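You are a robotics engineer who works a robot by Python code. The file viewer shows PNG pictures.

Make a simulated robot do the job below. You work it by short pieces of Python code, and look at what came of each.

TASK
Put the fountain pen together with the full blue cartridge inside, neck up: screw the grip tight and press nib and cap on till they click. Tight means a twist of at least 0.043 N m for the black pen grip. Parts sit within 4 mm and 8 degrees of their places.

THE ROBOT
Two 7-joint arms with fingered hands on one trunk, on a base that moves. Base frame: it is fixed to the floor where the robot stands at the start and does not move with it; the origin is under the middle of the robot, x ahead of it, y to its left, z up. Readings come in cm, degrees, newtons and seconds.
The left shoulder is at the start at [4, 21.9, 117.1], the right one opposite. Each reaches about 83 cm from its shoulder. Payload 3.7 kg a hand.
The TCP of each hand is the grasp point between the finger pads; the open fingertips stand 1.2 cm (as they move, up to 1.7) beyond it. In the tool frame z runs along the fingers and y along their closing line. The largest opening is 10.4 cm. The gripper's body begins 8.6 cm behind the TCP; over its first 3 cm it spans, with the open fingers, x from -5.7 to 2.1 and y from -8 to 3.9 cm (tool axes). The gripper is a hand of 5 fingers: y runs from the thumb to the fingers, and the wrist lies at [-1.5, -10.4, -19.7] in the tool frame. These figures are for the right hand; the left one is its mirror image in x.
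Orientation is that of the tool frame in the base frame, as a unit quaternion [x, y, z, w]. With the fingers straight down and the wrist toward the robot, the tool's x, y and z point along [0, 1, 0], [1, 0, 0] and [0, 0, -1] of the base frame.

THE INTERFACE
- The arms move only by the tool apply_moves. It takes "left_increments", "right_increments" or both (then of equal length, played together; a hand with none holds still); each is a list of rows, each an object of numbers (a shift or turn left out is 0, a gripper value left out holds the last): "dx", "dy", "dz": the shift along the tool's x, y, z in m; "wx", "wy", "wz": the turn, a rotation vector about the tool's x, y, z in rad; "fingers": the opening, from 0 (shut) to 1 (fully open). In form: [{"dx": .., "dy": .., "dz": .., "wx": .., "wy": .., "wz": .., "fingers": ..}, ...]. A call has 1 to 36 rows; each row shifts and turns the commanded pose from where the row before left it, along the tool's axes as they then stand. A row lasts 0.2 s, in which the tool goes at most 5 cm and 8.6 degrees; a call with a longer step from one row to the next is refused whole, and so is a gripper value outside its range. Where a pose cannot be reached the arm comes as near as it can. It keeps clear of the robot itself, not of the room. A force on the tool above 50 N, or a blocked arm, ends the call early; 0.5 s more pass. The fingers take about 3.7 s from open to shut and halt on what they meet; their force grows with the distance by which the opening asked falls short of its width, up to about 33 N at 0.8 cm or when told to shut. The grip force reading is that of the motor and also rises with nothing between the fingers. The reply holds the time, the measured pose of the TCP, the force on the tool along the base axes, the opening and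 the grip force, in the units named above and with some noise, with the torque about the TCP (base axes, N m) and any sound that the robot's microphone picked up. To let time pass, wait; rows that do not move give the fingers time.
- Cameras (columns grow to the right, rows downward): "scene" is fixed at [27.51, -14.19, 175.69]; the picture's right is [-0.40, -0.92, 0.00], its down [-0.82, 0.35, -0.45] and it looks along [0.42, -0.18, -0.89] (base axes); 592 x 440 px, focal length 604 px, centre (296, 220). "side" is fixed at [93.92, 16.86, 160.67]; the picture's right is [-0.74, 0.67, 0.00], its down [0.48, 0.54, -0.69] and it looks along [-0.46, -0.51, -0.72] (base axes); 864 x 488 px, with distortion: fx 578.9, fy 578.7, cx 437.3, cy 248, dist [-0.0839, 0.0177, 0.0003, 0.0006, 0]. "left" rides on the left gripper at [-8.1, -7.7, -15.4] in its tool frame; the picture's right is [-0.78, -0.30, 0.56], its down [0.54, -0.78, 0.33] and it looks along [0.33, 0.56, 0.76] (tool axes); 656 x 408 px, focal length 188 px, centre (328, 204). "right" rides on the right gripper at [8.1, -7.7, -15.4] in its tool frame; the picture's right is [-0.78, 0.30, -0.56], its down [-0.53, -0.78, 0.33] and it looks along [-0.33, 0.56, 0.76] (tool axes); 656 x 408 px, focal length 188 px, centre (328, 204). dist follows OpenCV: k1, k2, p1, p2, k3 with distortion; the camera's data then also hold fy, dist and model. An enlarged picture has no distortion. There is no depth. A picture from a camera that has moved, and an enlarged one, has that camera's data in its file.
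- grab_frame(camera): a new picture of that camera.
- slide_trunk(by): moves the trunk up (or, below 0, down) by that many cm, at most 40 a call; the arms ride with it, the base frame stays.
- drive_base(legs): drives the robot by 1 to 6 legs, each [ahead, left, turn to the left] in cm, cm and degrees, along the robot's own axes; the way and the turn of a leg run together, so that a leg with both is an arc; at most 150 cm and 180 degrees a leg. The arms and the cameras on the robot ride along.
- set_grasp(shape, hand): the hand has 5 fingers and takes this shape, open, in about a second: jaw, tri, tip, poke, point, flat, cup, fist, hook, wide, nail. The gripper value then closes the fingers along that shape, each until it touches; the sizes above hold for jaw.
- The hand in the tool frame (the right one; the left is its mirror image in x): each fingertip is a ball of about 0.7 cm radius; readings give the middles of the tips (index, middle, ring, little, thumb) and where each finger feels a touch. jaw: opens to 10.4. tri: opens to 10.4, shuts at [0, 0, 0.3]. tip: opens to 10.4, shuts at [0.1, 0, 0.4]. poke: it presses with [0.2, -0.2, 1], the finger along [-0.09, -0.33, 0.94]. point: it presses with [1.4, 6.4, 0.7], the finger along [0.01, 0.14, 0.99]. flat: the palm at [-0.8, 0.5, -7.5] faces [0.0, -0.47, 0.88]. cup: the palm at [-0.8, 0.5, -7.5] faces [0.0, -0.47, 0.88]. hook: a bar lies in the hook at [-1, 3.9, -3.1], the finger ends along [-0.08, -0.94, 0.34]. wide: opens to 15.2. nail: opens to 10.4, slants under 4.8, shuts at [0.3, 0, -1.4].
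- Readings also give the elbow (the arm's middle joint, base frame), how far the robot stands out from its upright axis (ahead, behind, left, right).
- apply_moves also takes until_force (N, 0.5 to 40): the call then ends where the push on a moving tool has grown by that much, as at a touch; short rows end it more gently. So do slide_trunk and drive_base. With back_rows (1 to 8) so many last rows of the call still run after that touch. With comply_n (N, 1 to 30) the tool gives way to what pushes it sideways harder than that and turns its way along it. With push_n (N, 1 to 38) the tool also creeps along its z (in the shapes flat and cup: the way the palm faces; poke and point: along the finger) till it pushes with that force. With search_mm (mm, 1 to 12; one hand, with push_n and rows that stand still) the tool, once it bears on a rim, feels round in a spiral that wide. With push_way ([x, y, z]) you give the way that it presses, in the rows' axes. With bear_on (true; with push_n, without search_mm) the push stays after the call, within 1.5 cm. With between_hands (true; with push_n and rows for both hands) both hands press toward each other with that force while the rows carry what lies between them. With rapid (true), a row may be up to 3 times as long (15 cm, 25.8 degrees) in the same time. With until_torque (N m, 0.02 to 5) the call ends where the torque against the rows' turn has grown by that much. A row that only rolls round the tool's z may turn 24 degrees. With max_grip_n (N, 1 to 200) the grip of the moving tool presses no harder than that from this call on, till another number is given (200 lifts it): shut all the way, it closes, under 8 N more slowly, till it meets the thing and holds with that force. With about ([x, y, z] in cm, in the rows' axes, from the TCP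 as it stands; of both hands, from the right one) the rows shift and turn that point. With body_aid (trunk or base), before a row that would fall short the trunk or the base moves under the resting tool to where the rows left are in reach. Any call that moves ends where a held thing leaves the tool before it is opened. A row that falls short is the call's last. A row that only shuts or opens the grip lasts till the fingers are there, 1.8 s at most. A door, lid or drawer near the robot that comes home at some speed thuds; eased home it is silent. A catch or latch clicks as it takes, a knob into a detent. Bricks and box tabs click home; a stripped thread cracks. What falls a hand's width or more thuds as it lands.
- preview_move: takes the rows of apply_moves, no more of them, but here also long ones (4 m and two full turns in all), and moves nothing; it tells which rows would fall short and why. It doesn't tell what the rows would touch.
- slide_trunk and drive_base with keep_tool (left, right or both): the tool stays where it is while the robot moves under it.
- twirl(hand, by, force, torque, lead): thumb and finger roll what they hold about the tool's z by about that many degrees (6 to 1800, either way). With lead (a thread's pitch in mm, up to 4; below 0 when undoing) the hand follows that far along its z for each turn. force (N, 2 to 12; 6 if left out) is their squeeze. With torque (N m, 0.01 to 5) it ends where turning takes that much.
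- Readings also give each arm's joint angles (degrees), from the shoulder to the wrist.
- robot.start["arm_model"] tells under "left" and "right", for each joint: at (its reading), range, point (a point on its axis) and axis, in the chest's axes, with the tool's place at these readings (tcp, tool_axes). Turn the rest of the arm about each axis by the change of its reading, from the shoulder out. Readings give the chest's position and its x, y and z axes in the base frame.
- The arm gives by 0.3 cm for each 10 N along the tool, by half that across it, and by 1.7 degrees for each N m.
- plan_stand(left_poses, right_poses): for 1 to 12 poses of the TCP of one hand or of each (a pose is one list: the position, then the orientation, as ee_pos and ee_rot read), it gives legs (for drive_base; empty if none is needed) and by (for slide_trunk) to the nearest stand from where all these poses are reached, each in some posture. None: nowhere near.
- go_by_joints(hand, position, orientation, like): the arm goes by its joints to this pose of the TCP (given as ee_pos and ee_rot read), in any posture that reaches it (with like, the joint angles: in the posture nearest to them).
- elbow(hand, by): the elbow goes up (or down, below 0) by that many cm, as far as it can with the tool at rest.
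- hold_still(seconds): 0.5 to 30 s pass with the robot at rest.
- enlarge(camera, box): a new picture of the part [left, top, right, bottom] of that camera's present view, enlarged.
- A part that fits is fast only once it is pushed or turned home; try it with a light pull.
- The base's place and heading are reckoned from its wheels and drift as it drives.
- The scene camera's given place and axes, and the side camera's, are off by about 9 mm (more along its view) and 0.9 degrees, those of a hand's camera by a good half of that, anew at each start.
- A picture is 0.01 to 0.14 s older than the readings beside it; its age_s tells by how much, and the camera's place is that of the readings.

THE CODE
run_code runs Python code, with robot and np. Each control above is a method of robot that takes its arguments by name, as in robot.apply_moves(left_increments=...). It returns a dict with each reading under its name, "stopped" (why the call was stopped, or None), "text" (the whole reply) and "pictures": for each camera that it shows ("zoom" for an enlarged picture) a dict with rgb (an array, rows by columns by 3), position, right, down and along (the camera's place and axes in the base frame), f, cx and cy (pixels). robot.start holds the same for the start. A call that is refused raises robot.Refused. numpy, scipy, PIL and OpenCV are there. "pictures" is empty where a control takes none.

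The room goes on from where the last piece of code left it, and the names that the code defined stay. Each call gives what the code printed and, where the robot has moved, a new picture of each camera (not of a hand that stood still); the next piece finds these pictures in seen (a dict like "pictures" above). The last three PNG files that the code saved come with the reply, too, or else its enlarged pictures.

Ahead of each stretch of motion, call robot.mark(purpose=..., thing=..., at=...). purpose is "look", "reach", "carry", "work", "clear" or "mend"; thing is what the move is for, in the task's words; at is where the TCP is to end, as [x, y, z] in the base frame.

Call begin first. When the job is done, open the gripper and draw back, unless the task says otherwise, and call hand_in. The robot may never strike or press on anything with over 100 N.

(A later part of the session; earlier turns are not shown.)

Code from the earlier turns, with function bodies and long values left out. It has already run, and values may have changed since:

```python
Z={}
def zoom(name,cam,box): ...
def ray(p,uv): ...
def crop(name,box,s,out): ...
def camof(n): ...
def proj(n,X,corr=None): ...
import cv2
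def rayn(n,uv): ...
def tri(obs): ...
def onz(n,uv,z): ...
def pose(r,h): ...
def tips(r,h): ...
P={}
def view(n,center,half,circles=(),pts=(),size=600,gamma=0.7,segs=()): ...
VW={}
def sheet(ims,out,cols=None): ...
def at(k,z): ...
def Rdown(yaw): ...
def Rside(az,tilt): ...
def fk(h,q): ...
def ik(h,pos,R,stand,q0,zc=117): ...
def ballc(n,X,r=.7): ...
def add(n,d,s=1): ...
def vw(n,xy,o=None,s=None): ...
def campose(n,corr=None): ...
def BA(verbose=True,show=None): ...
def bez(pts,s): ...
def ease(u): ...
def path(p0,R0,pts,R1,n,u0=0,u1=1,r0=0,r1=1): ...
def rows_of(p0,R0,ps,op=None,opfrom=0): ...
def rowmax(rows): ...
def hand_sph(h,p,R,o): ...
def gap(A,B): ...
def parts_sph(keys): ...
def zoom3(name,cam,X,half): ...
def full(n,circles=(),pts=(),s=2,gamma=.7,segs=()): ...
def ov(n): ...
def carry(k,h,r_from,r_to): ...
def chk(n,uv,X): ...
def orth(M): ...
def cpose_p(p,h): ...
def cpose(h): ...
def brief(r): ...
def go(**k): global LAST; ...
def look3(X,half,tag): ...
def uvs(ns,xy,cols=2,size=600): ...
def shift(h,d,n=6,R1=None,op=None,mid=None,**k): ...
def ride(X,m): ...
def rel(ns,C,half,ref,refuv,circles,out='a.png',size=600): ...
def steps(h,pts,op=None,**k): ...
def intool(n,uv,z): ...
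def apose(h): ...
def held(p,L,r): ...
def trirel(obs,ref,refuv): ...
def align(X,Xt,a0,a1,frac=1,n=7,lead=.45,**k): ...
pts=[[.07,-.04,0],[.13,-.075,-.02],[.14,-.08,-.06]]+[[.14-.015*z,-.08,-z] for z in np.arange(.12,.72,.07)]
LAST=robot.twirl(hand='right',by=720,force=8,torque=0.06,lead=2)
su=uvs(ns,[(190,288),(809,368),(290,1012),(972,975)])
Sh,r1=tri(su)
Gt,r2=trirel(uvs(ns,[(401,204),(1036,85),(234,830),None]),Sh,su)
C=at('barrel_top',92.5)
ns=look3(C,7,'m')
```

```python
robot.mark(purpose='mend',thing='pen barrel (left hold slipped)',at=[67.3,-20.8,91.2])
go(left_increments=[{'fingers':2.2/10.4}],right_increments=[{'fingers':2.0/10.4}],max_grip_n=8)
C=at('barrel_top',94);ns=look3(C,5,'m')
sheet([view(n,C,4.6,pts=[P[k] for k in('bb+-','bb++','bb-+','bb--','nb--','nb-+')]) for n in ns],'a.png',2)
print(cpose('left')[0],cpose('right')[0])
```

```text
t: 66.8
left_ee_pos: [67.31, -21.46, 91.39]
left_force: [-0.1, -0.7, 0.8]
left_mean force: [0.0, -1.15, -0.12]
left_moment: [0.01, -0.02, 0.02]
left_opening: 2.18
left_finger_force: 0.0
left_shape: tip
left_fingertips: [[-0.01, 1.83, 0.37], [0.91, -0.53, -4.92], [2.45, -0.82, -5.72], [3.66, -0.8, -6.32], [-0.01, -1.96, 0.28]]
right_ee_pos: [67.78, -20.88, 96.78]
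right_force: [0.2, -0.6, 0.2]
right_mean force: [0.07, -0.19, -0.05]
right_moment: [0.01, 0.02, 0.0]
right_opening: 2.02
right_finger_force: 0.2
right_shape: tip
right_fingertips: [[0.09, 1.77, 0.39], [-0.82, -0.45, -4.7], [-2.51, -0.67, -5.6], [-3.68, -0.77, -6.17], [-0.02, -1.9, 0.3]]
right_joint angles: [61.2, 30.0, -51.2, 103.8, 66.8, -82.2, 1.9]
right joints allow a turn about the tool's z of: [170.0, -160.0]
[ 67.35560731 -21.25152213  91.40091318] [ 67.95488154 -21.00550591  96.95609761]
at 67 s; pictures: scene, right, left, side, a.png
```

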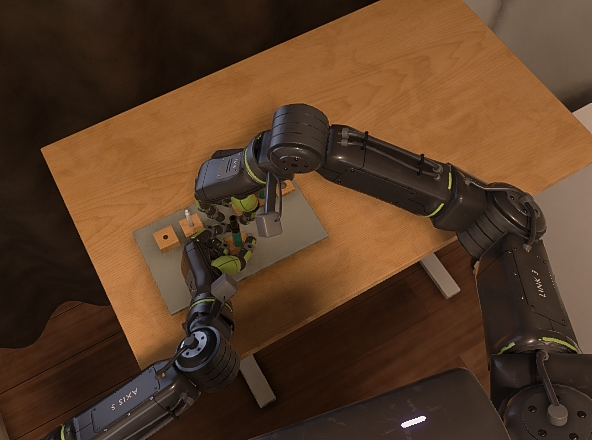

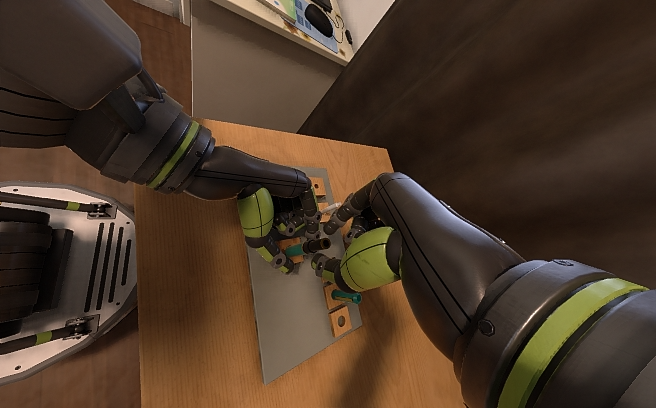

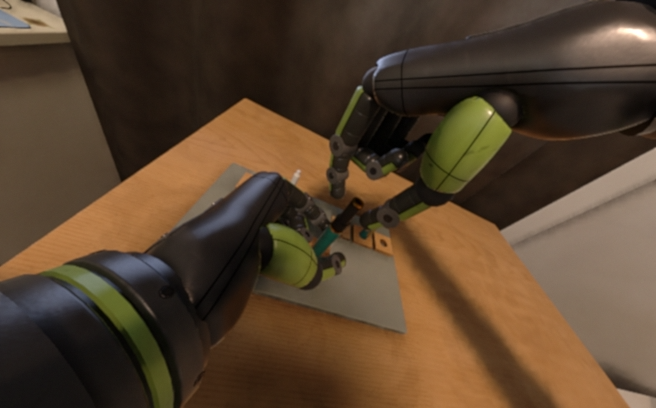

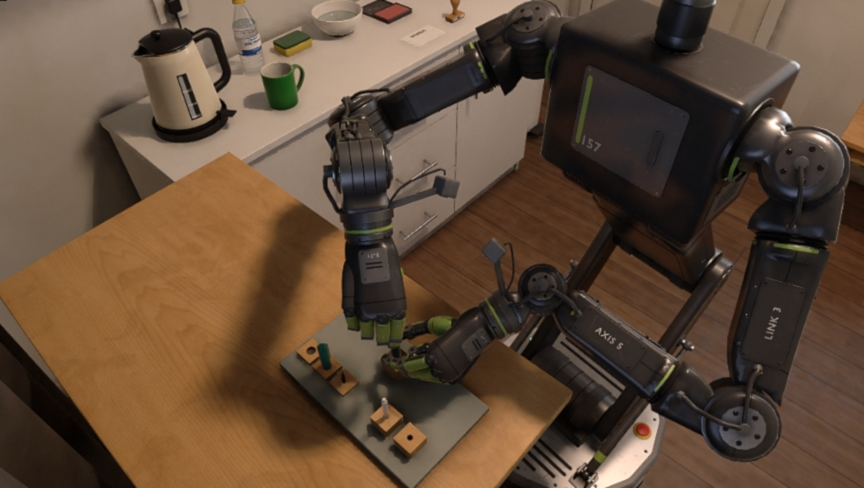

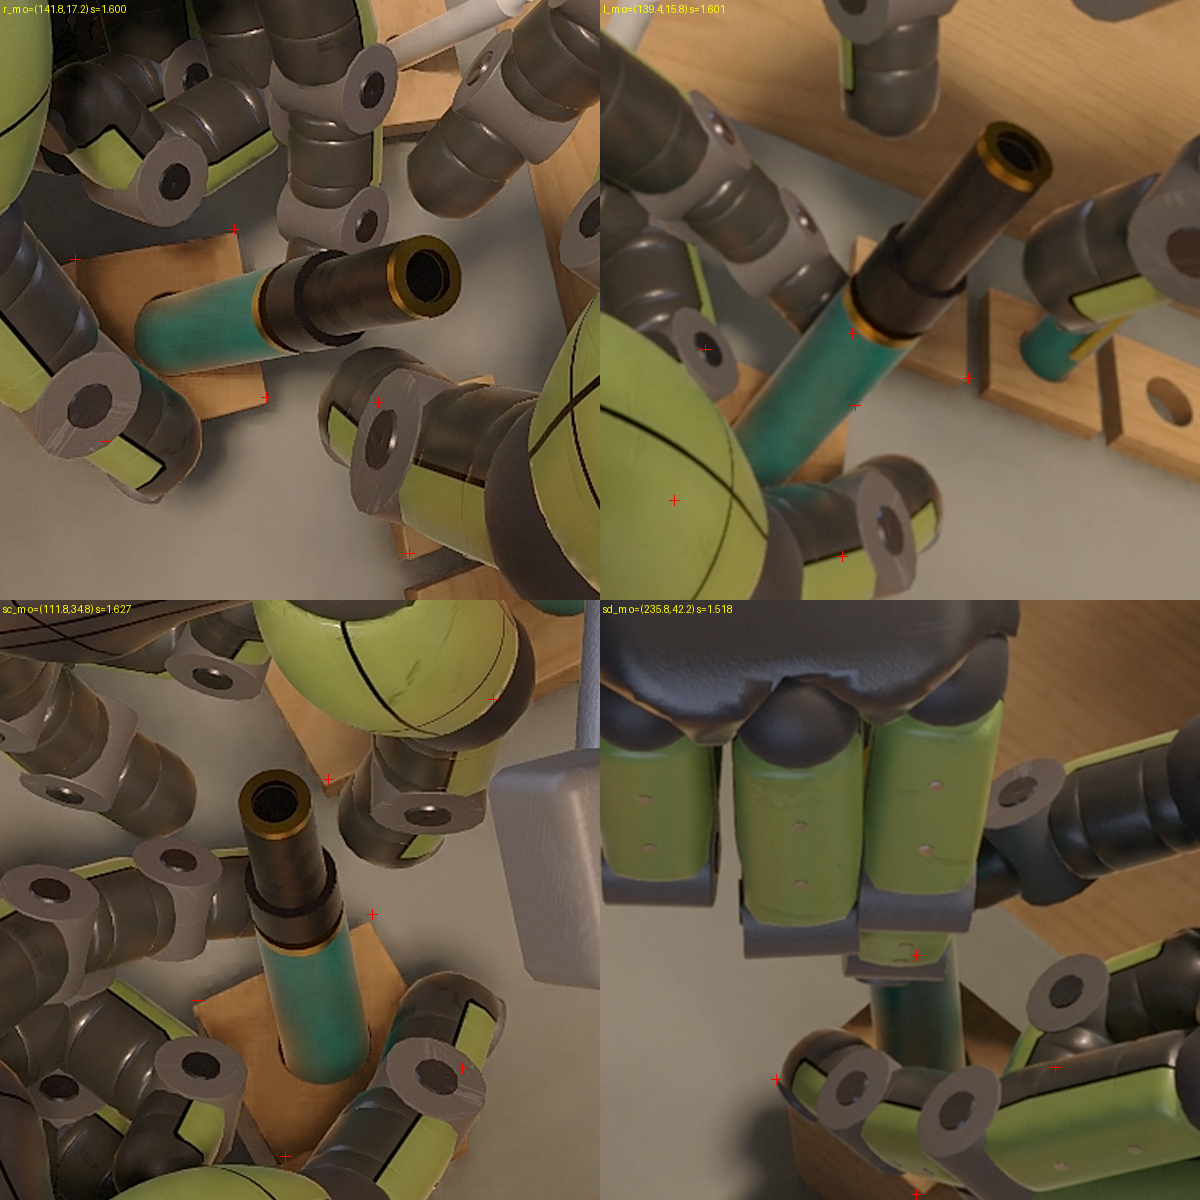

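```python
su=uvs(ns,[(299,307),(887,305),(299,911),None]);Sh,r1=tri(su)
Gt,r2=trirel(uvs(ns,[(427,276),(1018,152),(275,800),None]),Sh,su);print('Sh',Sh.round(2),r1,'Gt',Gt.round(2),r2,np.linalg.norm(Gt-Sh))
pl,Rl=cpose('left');pr,Rr=cpose('right')
for nm,xy in dict(Lt=[(89,404),(889,530),(437,1076),(1017,789)],LiD=[(365,227),(805,218),(178,859),(849,1087)],Lth=[(145,440),(885,503),(450,1022),None]).items():
    X,res=tri(uvs(ns,xy if nm=='Lth' else xy[:3]));print(nm,X.round(2),res,Rl.inv().apply(X-pl).round(2))
for nm,xy in dict(Ri=[(453,172),(891,90),(152,794),None],Rth=[(372,400),(1077,272),(391,815),None]).items():
    X,res=trirel(uvs(ns,xy),Sh,su);print(nm,X.round(2),res,Rr.inv().apply(X-pr).round(2))
def trayshift(keys):
    for k,n0,cam in keys:
        zoom3('sc_t' if cam=='scene' else 'sd_t',cam,P[k],4);n1='sc_t' if cam=='scene' else 'sd_t'
        a=np.array(view(n0,P[k],1.2,size=240).convert('L'),np.float32)[40:200,40:200];b=np.array(view(n1,P[k],1.2,size=240).convert('L'),np.float32)
        s=cv2.matchTemplate(b,a,cv2.TM_CCOEFF_NORMED);_,mx,_,loc=cv2.minMaxLoc(s);o,sc=VW[n1]
        X=onz(n1,(o[0]+(loc[0]+80)/sc,o[1]+(loc[1]+80)/sc),P[k][2]);print(k,cam,round(mx,2),(X-P[k]).round(2))
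TK=[('cb++','sd_b','side'),('cb++','sc_b','scene'),('nb++','sd_a','side'),('nb+-','sd_a','side'),('cap_top','sd_a','side'),('nib_tip','sd_a','side')]
trayshift(TK)
ns2=look3(Sh,2,'n')
sheet([view(n,Sh,1.3) for n in ns2[:3]]+[view('l_pre',Sh+[.2,0,0],1.3)],'a.png',2)
```

```text
Sh [ 67.6  -20.98  93.55] [0.09, 0.06, 0.1] Gt [ 67.55 -20.98  97.35] [0.02, 0.01, 0.01] 3.808722919992479
Lt [ 64.52 -22.01  92.58] [0.05, 0.03, 0.06] [-0.72 -2.82 -1.22]
LiD [ 69.79 -19.66  92.33] [0.1, 0.1, 0.07] [-0.74  2.91 -0.56]
Lth [ 66.12 -22.68  90.78] [0.08, 0.1, 0.03] [ 0.26 -1.79  0.83]
Ri [ 68.99 -19.4   96.24] [0.02, 0.04, 0.02] [-0.    1.94  0.64]
Rth [ 67.03 -22.54  96.43] [0.07, 0.05, 0.07] [-0.04 -1.77  0.61]
cb++ side 1.0 [-0.07  0.07  0.  ]
cb++ scene 0.97 [-0.08  0.07  0.  ]
nb++ side 0.95 [-0.12  0.07  0.  ]
nb+- side 0.88 [-0.1   0.09  0.  ]
cap_top side 0.92 [-0.14  0.07  0.  ]
nib_tip side 0.82 [-0.11  0.07  0.  ]
at 67 s; pictures: a.png
```

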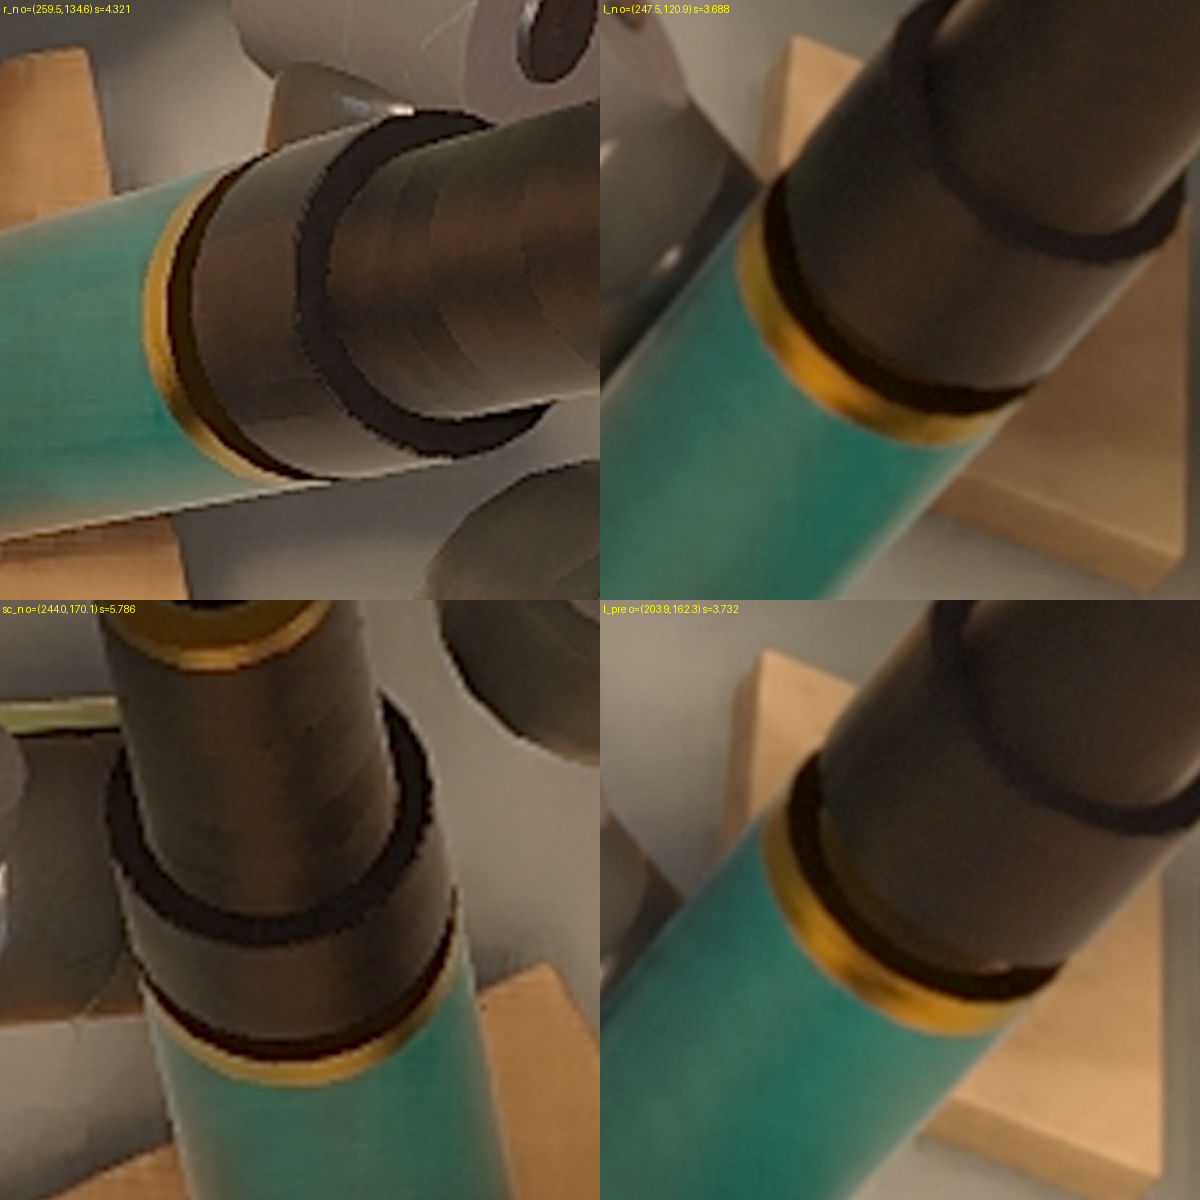

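```python
P0={k:v.copy() for k,v in P.items()}
def tray(X): return X+np.array([-.075+(X[1]+9.2)*.003,.07,0])
PT={k:tray(v) for k,v in P0.items()}
def reloc(n,pairs):
    """true minus reported hand position, from rays to known points"""
    A=np.eye(3)*(.04/.12)**2;b=np.zeros(3)
    for uv,X in pairs:
        o,d=rayn(n,uv);M=np.eye(3)-np.outer(d,d);A=A+M;b+=M@(X-o)
    t=np.linalg.solve(A,b);res=[]
    for uv,X in pairs:
        o,d=rayn(n,uv);M=np.eye(3)-np.outer(d,d);res.append(round(float(np.linalg.norm(M@(X-o-t))),2))
    return t,res
for n in ns: view(n,at('barrel_top',94),4.6)
su=uvs(ns,[(299,307),(887,305),(299,911),None]);gu=uvs(ns,[(427,276),(1018,152),(275,800),None])
Sh=onz('sc_m',su['sc_m'],93.87);Gt=onz('sc_m',gu['sc_m'],97.55);print(Sh,Gt,tray(P0['barrel_top']))
ltu=uvs(ns,[(89,404),(889,530),(437,1076),(1017,789)]);ldu=uvs(ns,[(365,227),(805,218),(178,859),(849,1087)]);lmu=uvs(ns,[(173,180),(708,348),(199,1065),(1066,991)])
fx=lambda u:tri({k:v for k,v in u.items() if k[0]=='s'})
(Lt,e1),(Ld,e2),(Lm,e3)=fx(ltu),fx(ldu),fx(lmu);print(Lt,e1,Ld,e2,Lm,e3)
tL_,res=reloc('l_m',[(su['l_m'],Sh),(gu['l_m'],Gt),(ltu['l_m'],Lt),(ldu['l_m'],Ld),(lmu['l_m'],Lm)]);print('left',tL_,res)
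tR_,res=reloc('r_m',[(su['r_m'],Sh),(gu['r_m'],Gt),(ltu['r_m'],Lt),(ldu['r_m'],Ld),(lmu['r_m'],Lm),(uvs(ns,[(235,234)])['r_m'],PT['bb++']),(uvs(ns,[(267,404)])['r_m'],PT['bb+-'])]);print('right',tR_,res)
plT,prT=pl+tL_,pr+tR_;print(plT,prT)
B0=tray(at('barrel_top',91.1))
print('barrel in left tool',Rl.inv().apply(B0-plT).round(2),'grip top in right tool',Rr.inv().apply(Gt-prT).round(2))
```

```text
[ 67.33276308 -20.91103063  93.87      ] [ 67.35069998 -20.91700552  97.55      ] [ 67.32766829 -20.90919689  94.72007628]
[ 64.31947339 -21.9378299   92.95818529] [0.02, 0.02] [ 69.60257826 -19.63502353  92.58345775] [0.03, 0.03] [ 66.0838489  -18.68105727  92.69697017] [0.02, 0.02]
left [-0.00542726 -0.07702166 -0.00276759] [0.0, 0.01, 0.02, 0.03, 0.03]
right [-0.06710925  0.14936731 -0.02549253] [0.06, 0.01, 0.03, 0.05, 0.05, 0.02, 0.04]
[ 67.35018005 -21.32854379  91.39814559] [ 67.88777229 -20.8561386   96.93060508]
barrel in left tool [ 0.44  0.19 -0.2 ] grip top in right tool [ 0.41 -0.37 -0.61]
at 67 s; pictures: none, as the robot has not moved
```

```python
pl,Rl=cpose('left');pr,Rr=cpose('right')
dL=tray(at('barrel_top',91.2))-Rl.apply([0,.07,.42])-plT
Rw=Rdown(78);dR=np.array([67.33,-20.91,97.55])-Rw.apply([-.02,-.05,-.6])-prT
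print(dL,dR)
N=7
go(left_increments=rows_of(pl,Rl,path(pl,Rl,[pl+dL],Rl,N)),right_increments=rows_of(pr,Rr,path(pr,Rr,[pr+dR],Rw,N)))
print(cpose('left')[0],plT+dL,cpose('right')[0],prT+dR)
C=at('barrel_top',94);ns=look3(C,5,'m')
sheet([view(n,C,4.6,pts=[Gt,Lt+dL,Ld+dL]+[PT[k] for k in('bb+-','bb++')]) for n in ns],'a.png',2)
```

```text
[-0.27147284  0.70784762 -0.00818319] [-0.56693966 -0.00079578  0.01939492]
t: 69.3
left_ee_pos: [67.07, -20.13, 91.12]
left_force: [-0.9, -0.8, 1.1]
left_moment: [0.01, 0.04, -0.01]
left_opening: 2.2
left_finger_force: 0.1
left_shape: tip
left_fingertips: [[-0.01, 1.83, 0.37], [0.91, -0.38, -4.71], [2.53, -0.67, -5.46], [3.7, -0.78, -6.19], [-0.01, -1.96, 0.28]]
right_ee_pos: [67.4, -20.98, 96.89]
right_force: [0.1, -0.2, -0.1]
right_moment: [0.01, -0.01, 0.0]
right_opening: 2.02
right_finger_force: 0.1
right_shape: tip
right_fingertips: [[0.09, 1.77, 0.39], [-0.82, -0.45, -4.7], [-2.51, -0.67, -5.6], [-3.68, -0.77, -6.17], [-0.02, -1.9, 0.3]]
right_joint angles: [61.1, 29.6, -49.1, 97.2, 80.7, -82.3, -23.3]
right joints allow a turn about the tool's z of: [190.0, -140.0]
[ 67.17944039 -20.05138487  91.18574437] [ 67.07870721 -20.62069617  91.3899624 ] [ 67.45525918 -21.04725556  96.97620724] [ 67.32083263 -20.85693439  96.95      ]
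at 69 s; pictures: scene, right, left, side, a.png
```

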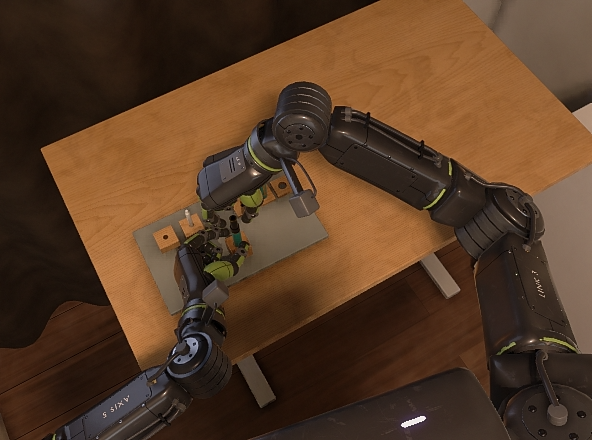

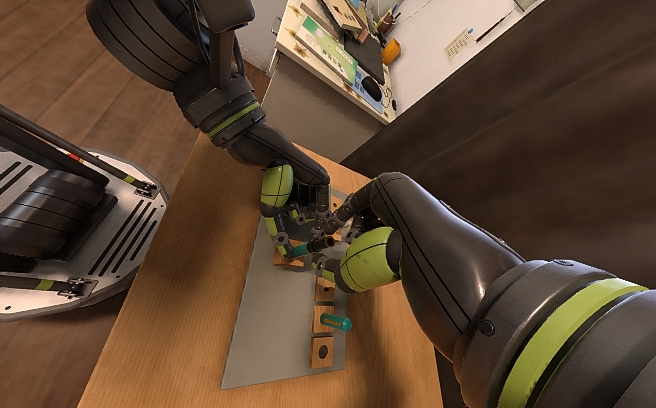

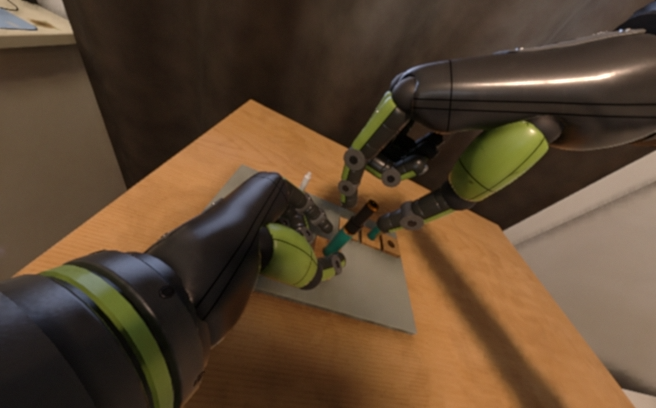

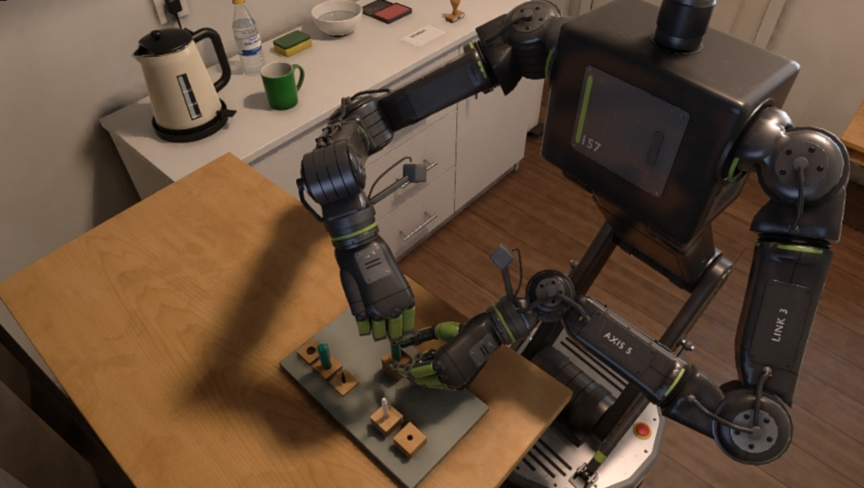

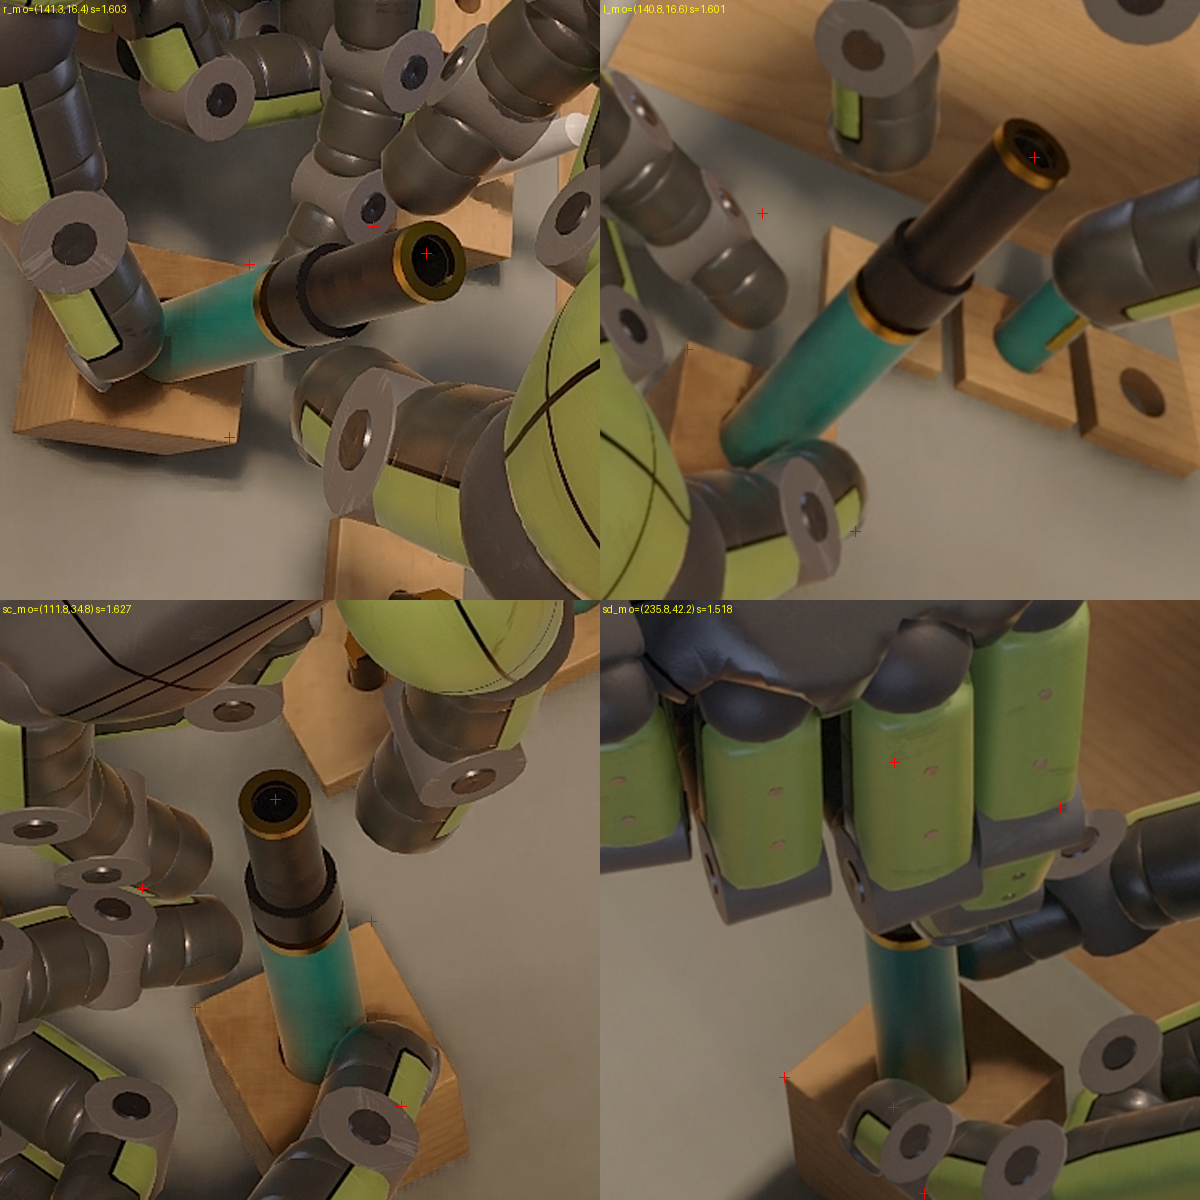

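```python
def locate(xyG,xyLt,xyLd,xyLm,extraR=(),extraL=()):
    global Gt,Lt,Ld,Lm,plT,prT,pl,Rl,pr,Rr
    pl,Rl=cpose('left');pr,Rr=cpose('right');rn,ln,sn=ns[:3]
    gu,ltu,ldu,lmu=[uvs(ns,x) for x in(xyG,xyLt,xyLd,xyLm)]
    Gt=onz(sn,gu[sn],GZ);(Lt,e1),(Ld,e2),(Lm,e3)=fx(ltu),fx(ldu),fx(lmu)
    a,ra=reloc(ln,[(gu[ln],Gt),(ltu[ln],Lt),(ldu[ln],Ld),(lmu[ln],Lm)]+[(uvs(ns,[None,q])[ln],PT[k]) for q,k in extraL])
    b,rb=reloc(rn,[(gu[rn],Gt),(ltu[rn],Lt),(ldu[rn],Ld),(lmu[rn],Lm)]+[(uvs(ns,[q])[rn],PT[k]) for q,k in extraR])
    plT,prT=pl+a,pr+b;print('Gt',Gt.round(2),'L',plT.round(2),ra,'R',prT.round(2),rb)
    print('barrel in left tool',Rl.inv().apply(tray(at('barrel_top',plT[2]-.19))-plT).round(2),'grip top in right tool',Rr.inv().apply(Gt-prT).round(2))
GZ=97.55
locate([(433,260),(1036,149),(275,800),None],[(74,243),(812,518),(369,1129),(1083,838)],[(373,208),(729,206),(112,909),(917,1139)],[(221,100),(632,323),(131,1105),(1121,1054)],[((237,442),'bb+-')],[((690,344),'bb++')])
```

```text
Gt [ 67.35 -20.92  97.55] L [ 67.09 -20.07  91.13] [0.02, 0.02, 0.05, 0.05, 0.03] R [ 67.32 -20.98  97.02] [0.02, 0.04, 0.03, 0.03, 0.05]
barrel in left tool [-0.22 -0.22  0.84] grip top in right tool [-0.02  0.07 -0.53]
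at 69 s; pictures: none, as the robot has not moved
```

```python
m=shift('left',[0,-.55,0],4);dL=np.array([0,-.55,0])
C=at('barrel_top',94);ns=look3(C,5,'m')
sheet([view(n,C,4.6,pts=[Gt,Lt+dL,Ld+dL]+[PT[k] for k in('bb+-','bb++')]) for n in ns],'a.png',2)
```

```text
t: 70.4
left_ee_pos: [66.98, -20.79, 91.16]
left_force: [0.0, 0.5, 1.0]
left_moment: [0.0, -0.02, 0.05]
left_opening: 2.2
left_finger_force: 0.0
left_shape: tip
left_fingertips: [[-0.01, 1.83, 0.37], [0.91, -0.38, -4.71], [2.53, -0.67, -5.46], [3.7, -0.78, -6.19], [-0.01, -1.96, 0.28]]
right_ee_pos: [67.4, -20.98, 96.89]
right_force: [-0.2, 0.0, 0.2]
right_moment: [-0.02, 0.03, 0.0]
right_opening: 2.02
right_finger_force: 0.0
right_shape: tip
right_fingertips: [[0.09, 1.77, 0.39], [-0.82, -0.45, -4.7], [-2.51, -0.67, -5.6], [-3.68, -0.77, -6.17], [-0.02, -1.9, 0.3]]
right_joint angles: [61.1, 29.6, -49.1, 97.2, 80.7, -82.3, -23.3]
asked [ 0.   -0.55  0.  ] went [-0.27 -0.62  0.17] now [ 66.91 -20.67  91.36] turned [-0.09  0.07 -0.03]
at 70 s; pictures: scene, left, side, a.png
```

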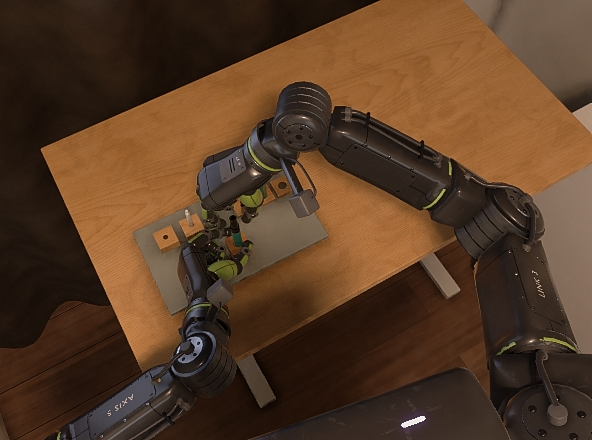

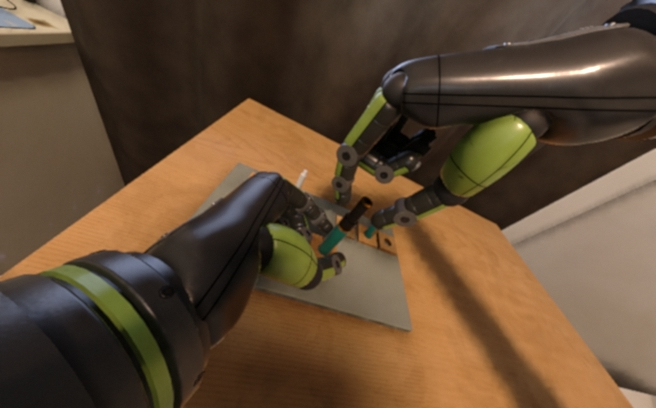

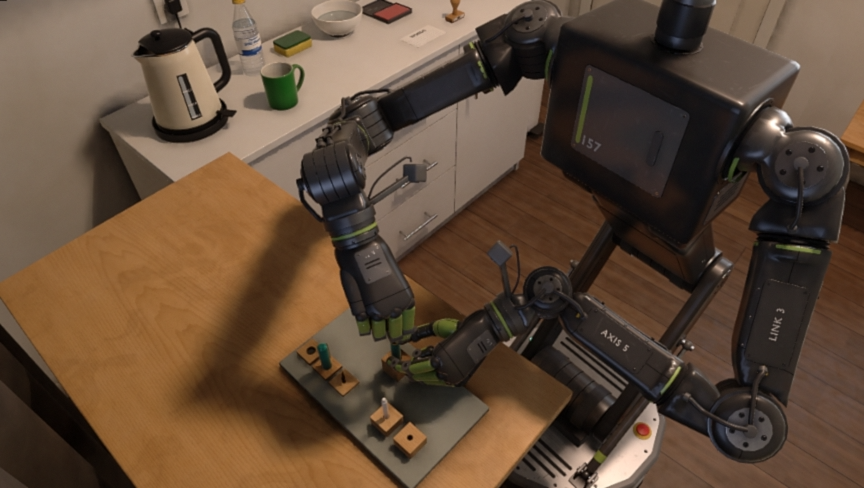

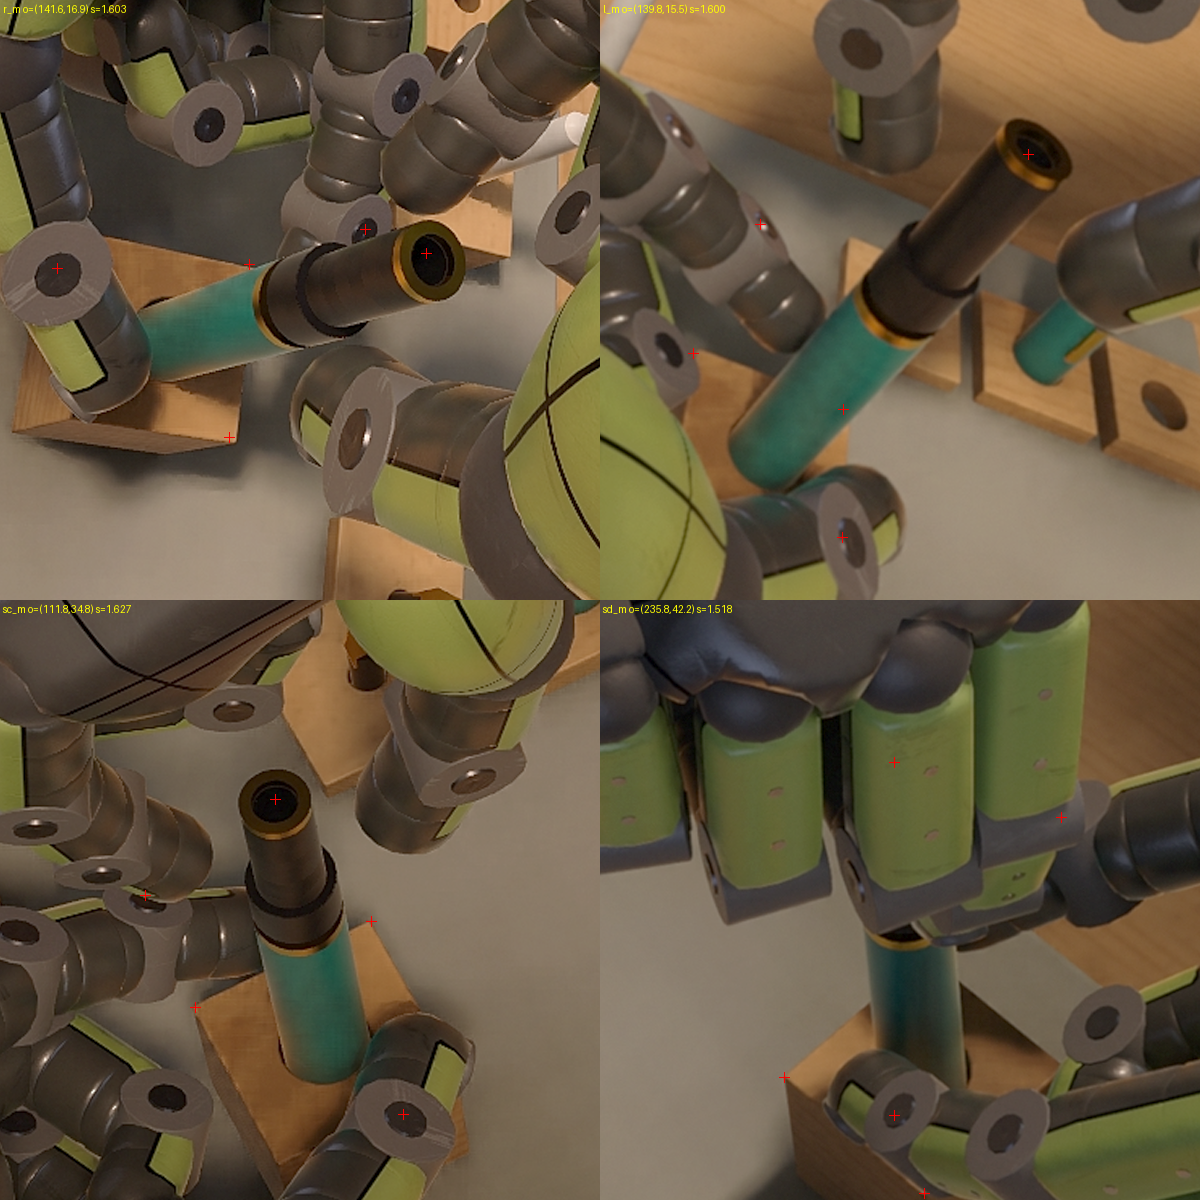

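```python
go(left_increments=[{'fingers':0}],max_grip_n=8)
robot.mark(purpose='work',thing='black pen grip',at=[67.4,-21.0,96.7])
f=np.array(LAST['left_fingertips'])
assert abs(f[0][0])<.35 and np.linalg.norm(LAST['left_force'])<2.5
LAST=robot.twirl(hand='right',by=180,force=6,torque=0.03,lead=1.5);brief(LAST)
C=at('barrel_top',94.5);ns=look3(C,4.2,'m')
sheet([view(n,C,4,pts=[Gt]) for n in ns],'a.png',2)
```

```text
t: 71.9
left_ee_pos: [67.01, -20.79, 91.15]
left_force: [1.6, 0.2, -0.2]
left_mean force: [0.37, 0.1, 0.08]
left_moment: [0.01, -0.01, 0.03]
left_opening: 0.94
left_finger_force: 7.9
left_shape: tip
left_fingertips: [[-0.11, 1.04, 0.4], [0.86, -0.33, -5.34], [2.48, -0.73, -6.06], [3.57, -0.73, -6.63], [-0.01, -1.23, 0.24]]
left_touch: [[-0.12, 0.68, 0.41], -, -, -, [0.0, -0.5, 0.14]]
right_ee_pos: [67.4, -20.98, 96.89]
right_force: [0.7, -0.5, 0.1]
right_mean force: [-0.05, -0.1, 0.1]
right_moment: [-0.02, 0.0, 0.01]
right_opening: 2.02
right_finger_force: 0.0
right_shape: tip
right_fingertips: [[0.09, 1.77, 0.39], [-0.82, -0.45, -4.7], [-2.51, -0.67, -5.6], [-3.68, -0.77, -6.17], [-0.02, -1.9, 0.3]]
right_joint angles: [61.1, 29.6, -49.1, 97.2, 80.7, -82.3, -23.2]
t: 87.0
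left_ee_pos: [67.02, -20.81, 91.14]
left_force: [2.6, 1.5, 0.6]
left_mean force: [0.16, 0.77, 0.03]
left_moment: [0.03, -0.01, 0.0]
left_opening: 0.99
left_finger_force: 8.1
left_shape: tip
left_fingertips: [[-0.11, 1.04, 0.4], [0.9, -0.32, -5.93], [2.53, -0.4, -6.61], [3.74, -0.61, -6.92], [-0.05, -1.17, 0.27]]
left_touch: [[-0.1, 0.61, 0.41], -, -, -, [-0.13, -0.69, 0.26]]
right_ee_pos: [67.36, -21.07, 96.91]
right_force: [-1.0, -0.8, -0.8]
right_mean force: [0.71, -0.41, -0.01]
right_moment: [0.01, 0.04, 0.03]
right_opening: 0.61
right_finger_force: 0.0
right_shape: tip
right_fingertips: [[0.64, 1.21, 0.44], [-0.69, -0.29, -5.03], [-2.5, -0.63, -5.84], [-3.63, -0.65, -6.52], [-0.57, -1.17, 0.36]]
right_joint angles: [61.1, 29.6, -49.2, 97.2, 80.6, -82.3, -23.2]
fingers rolled: 188.0
strokes: 6
at 87 s; pictures: scene, right, left, side, a.png
```

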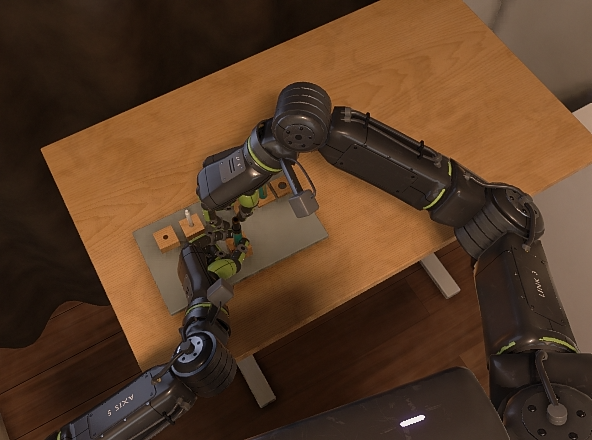

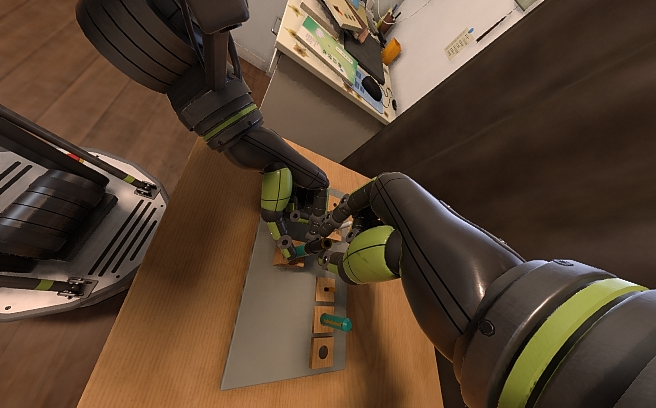

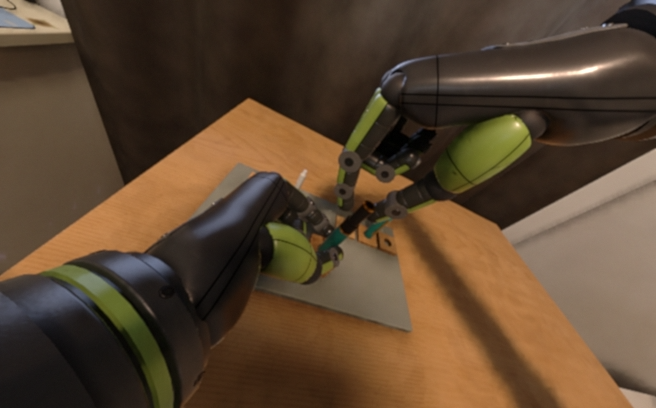

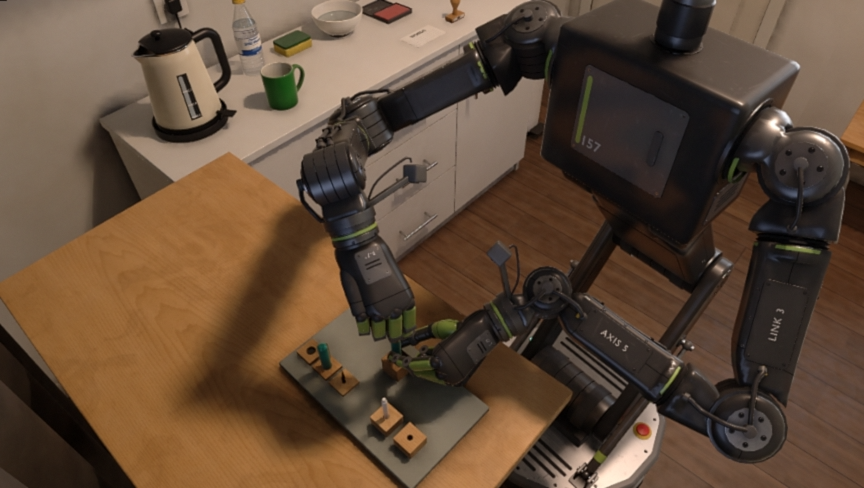

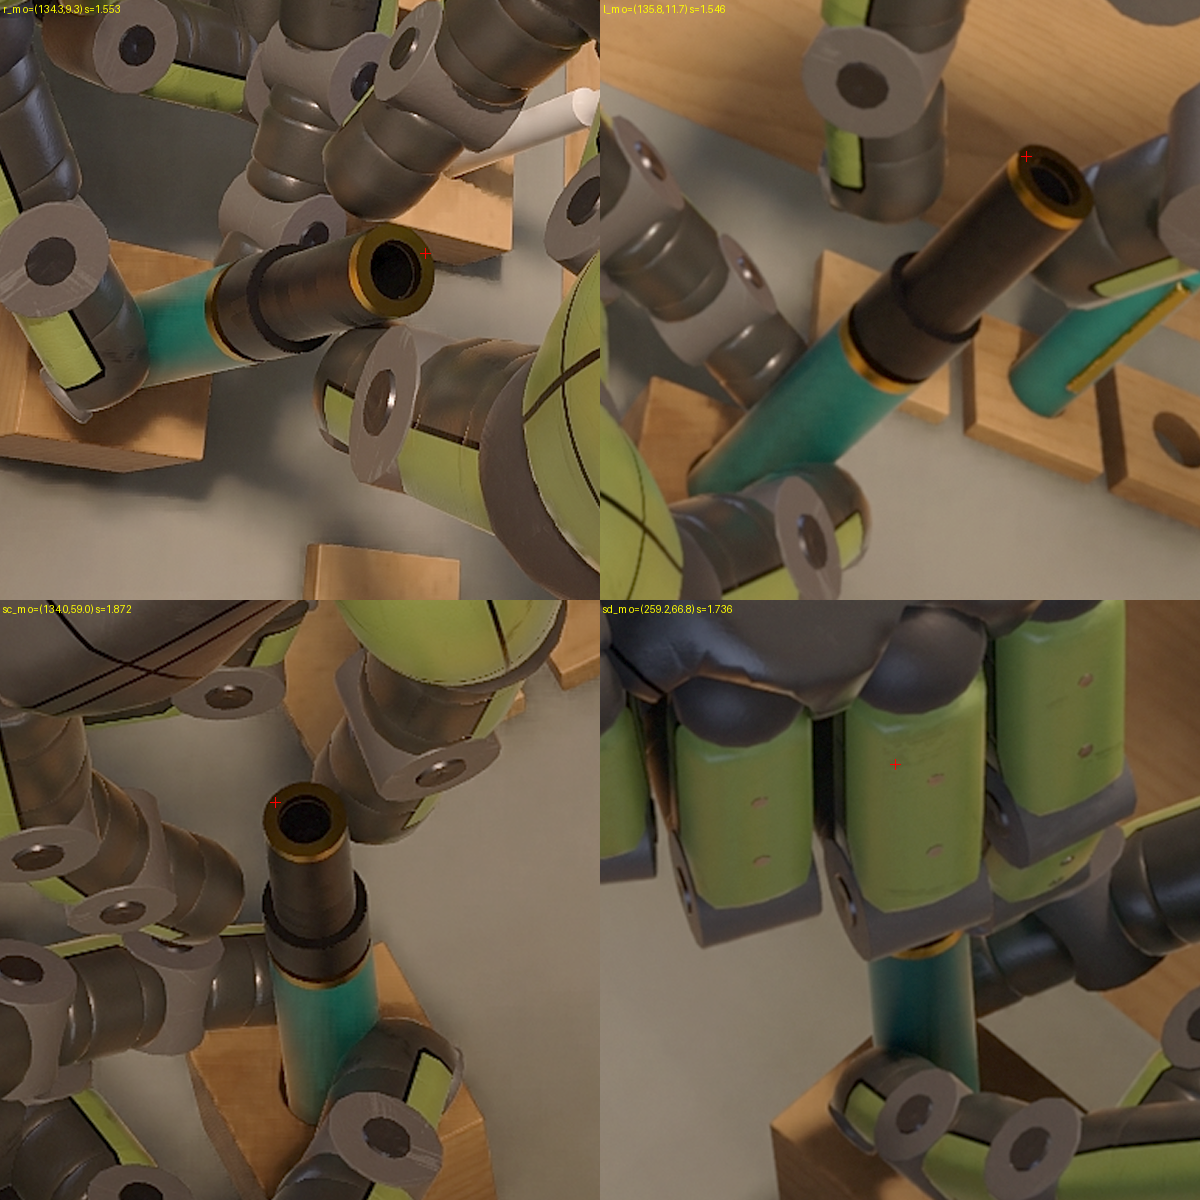

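```python
G2=onz('sc_m',uvs(ns,[None,None,(304,818)])['sc_m'],97.48);print(G2-Gt)
m=shift('left',[.15,.12,0],3)
C=at('barrel_top',94.5);ns=look3(C,4.2,'m')
sheet([view(n,C,4,pts=[Gt]) for n in ns],'a.png',2)
```

```text
[-0.32968311 -0.26780601 -0.07      ]
t: 87.9
left_ee_pos: [67.08, -20.59, 91.19]
left_force: [1.2, -0.9, 0.7]
left_moment: [-0.04, 0.0, 0.0]
left_opening: 0.99
left_finger_force: 8.6
left_shape: tip
left_fingertips: [[-0.11, 1.04, 0.4], [0.9, -0.32, -5.93], [2.53, -0.4, -6.61], [3.74, -0.61, -6.92], [-0.05, -1.17, 0.27]]
left_touch: [[-0.01, 0.63, 0.34], -, -, -, [0.01, -0.74, 0.22]]
right_ee_pos: [67.34, -21.08, 96.94]
right_force: [0.1, 0.6, -0.1]
right_moment: [-0.03, 0.03, 0.04]
right_opening: 1.54
right_finger_force: 0.0
right_shape: tip
right_fingertips: [[0.11, 1.49, 0.44], [-0.85, -0.41, -4.63], [-2.49, -0.68, -5.6], [-3.72, -0.82, -6.06], [0.03, -1.49, 0.32]]
right_joint angles: [61.1, 29.6, -49.2, 97.2, 80.7, -82.3, -23.3]
asked [0.15 0.12 0.  ] went [-0.04  0.16 -0.05] now [ 66.91 -20.52  91.29] turned [ 0.12  0.04 -0.18]
at 88 s; pictures: scene, right, side, a.png
```

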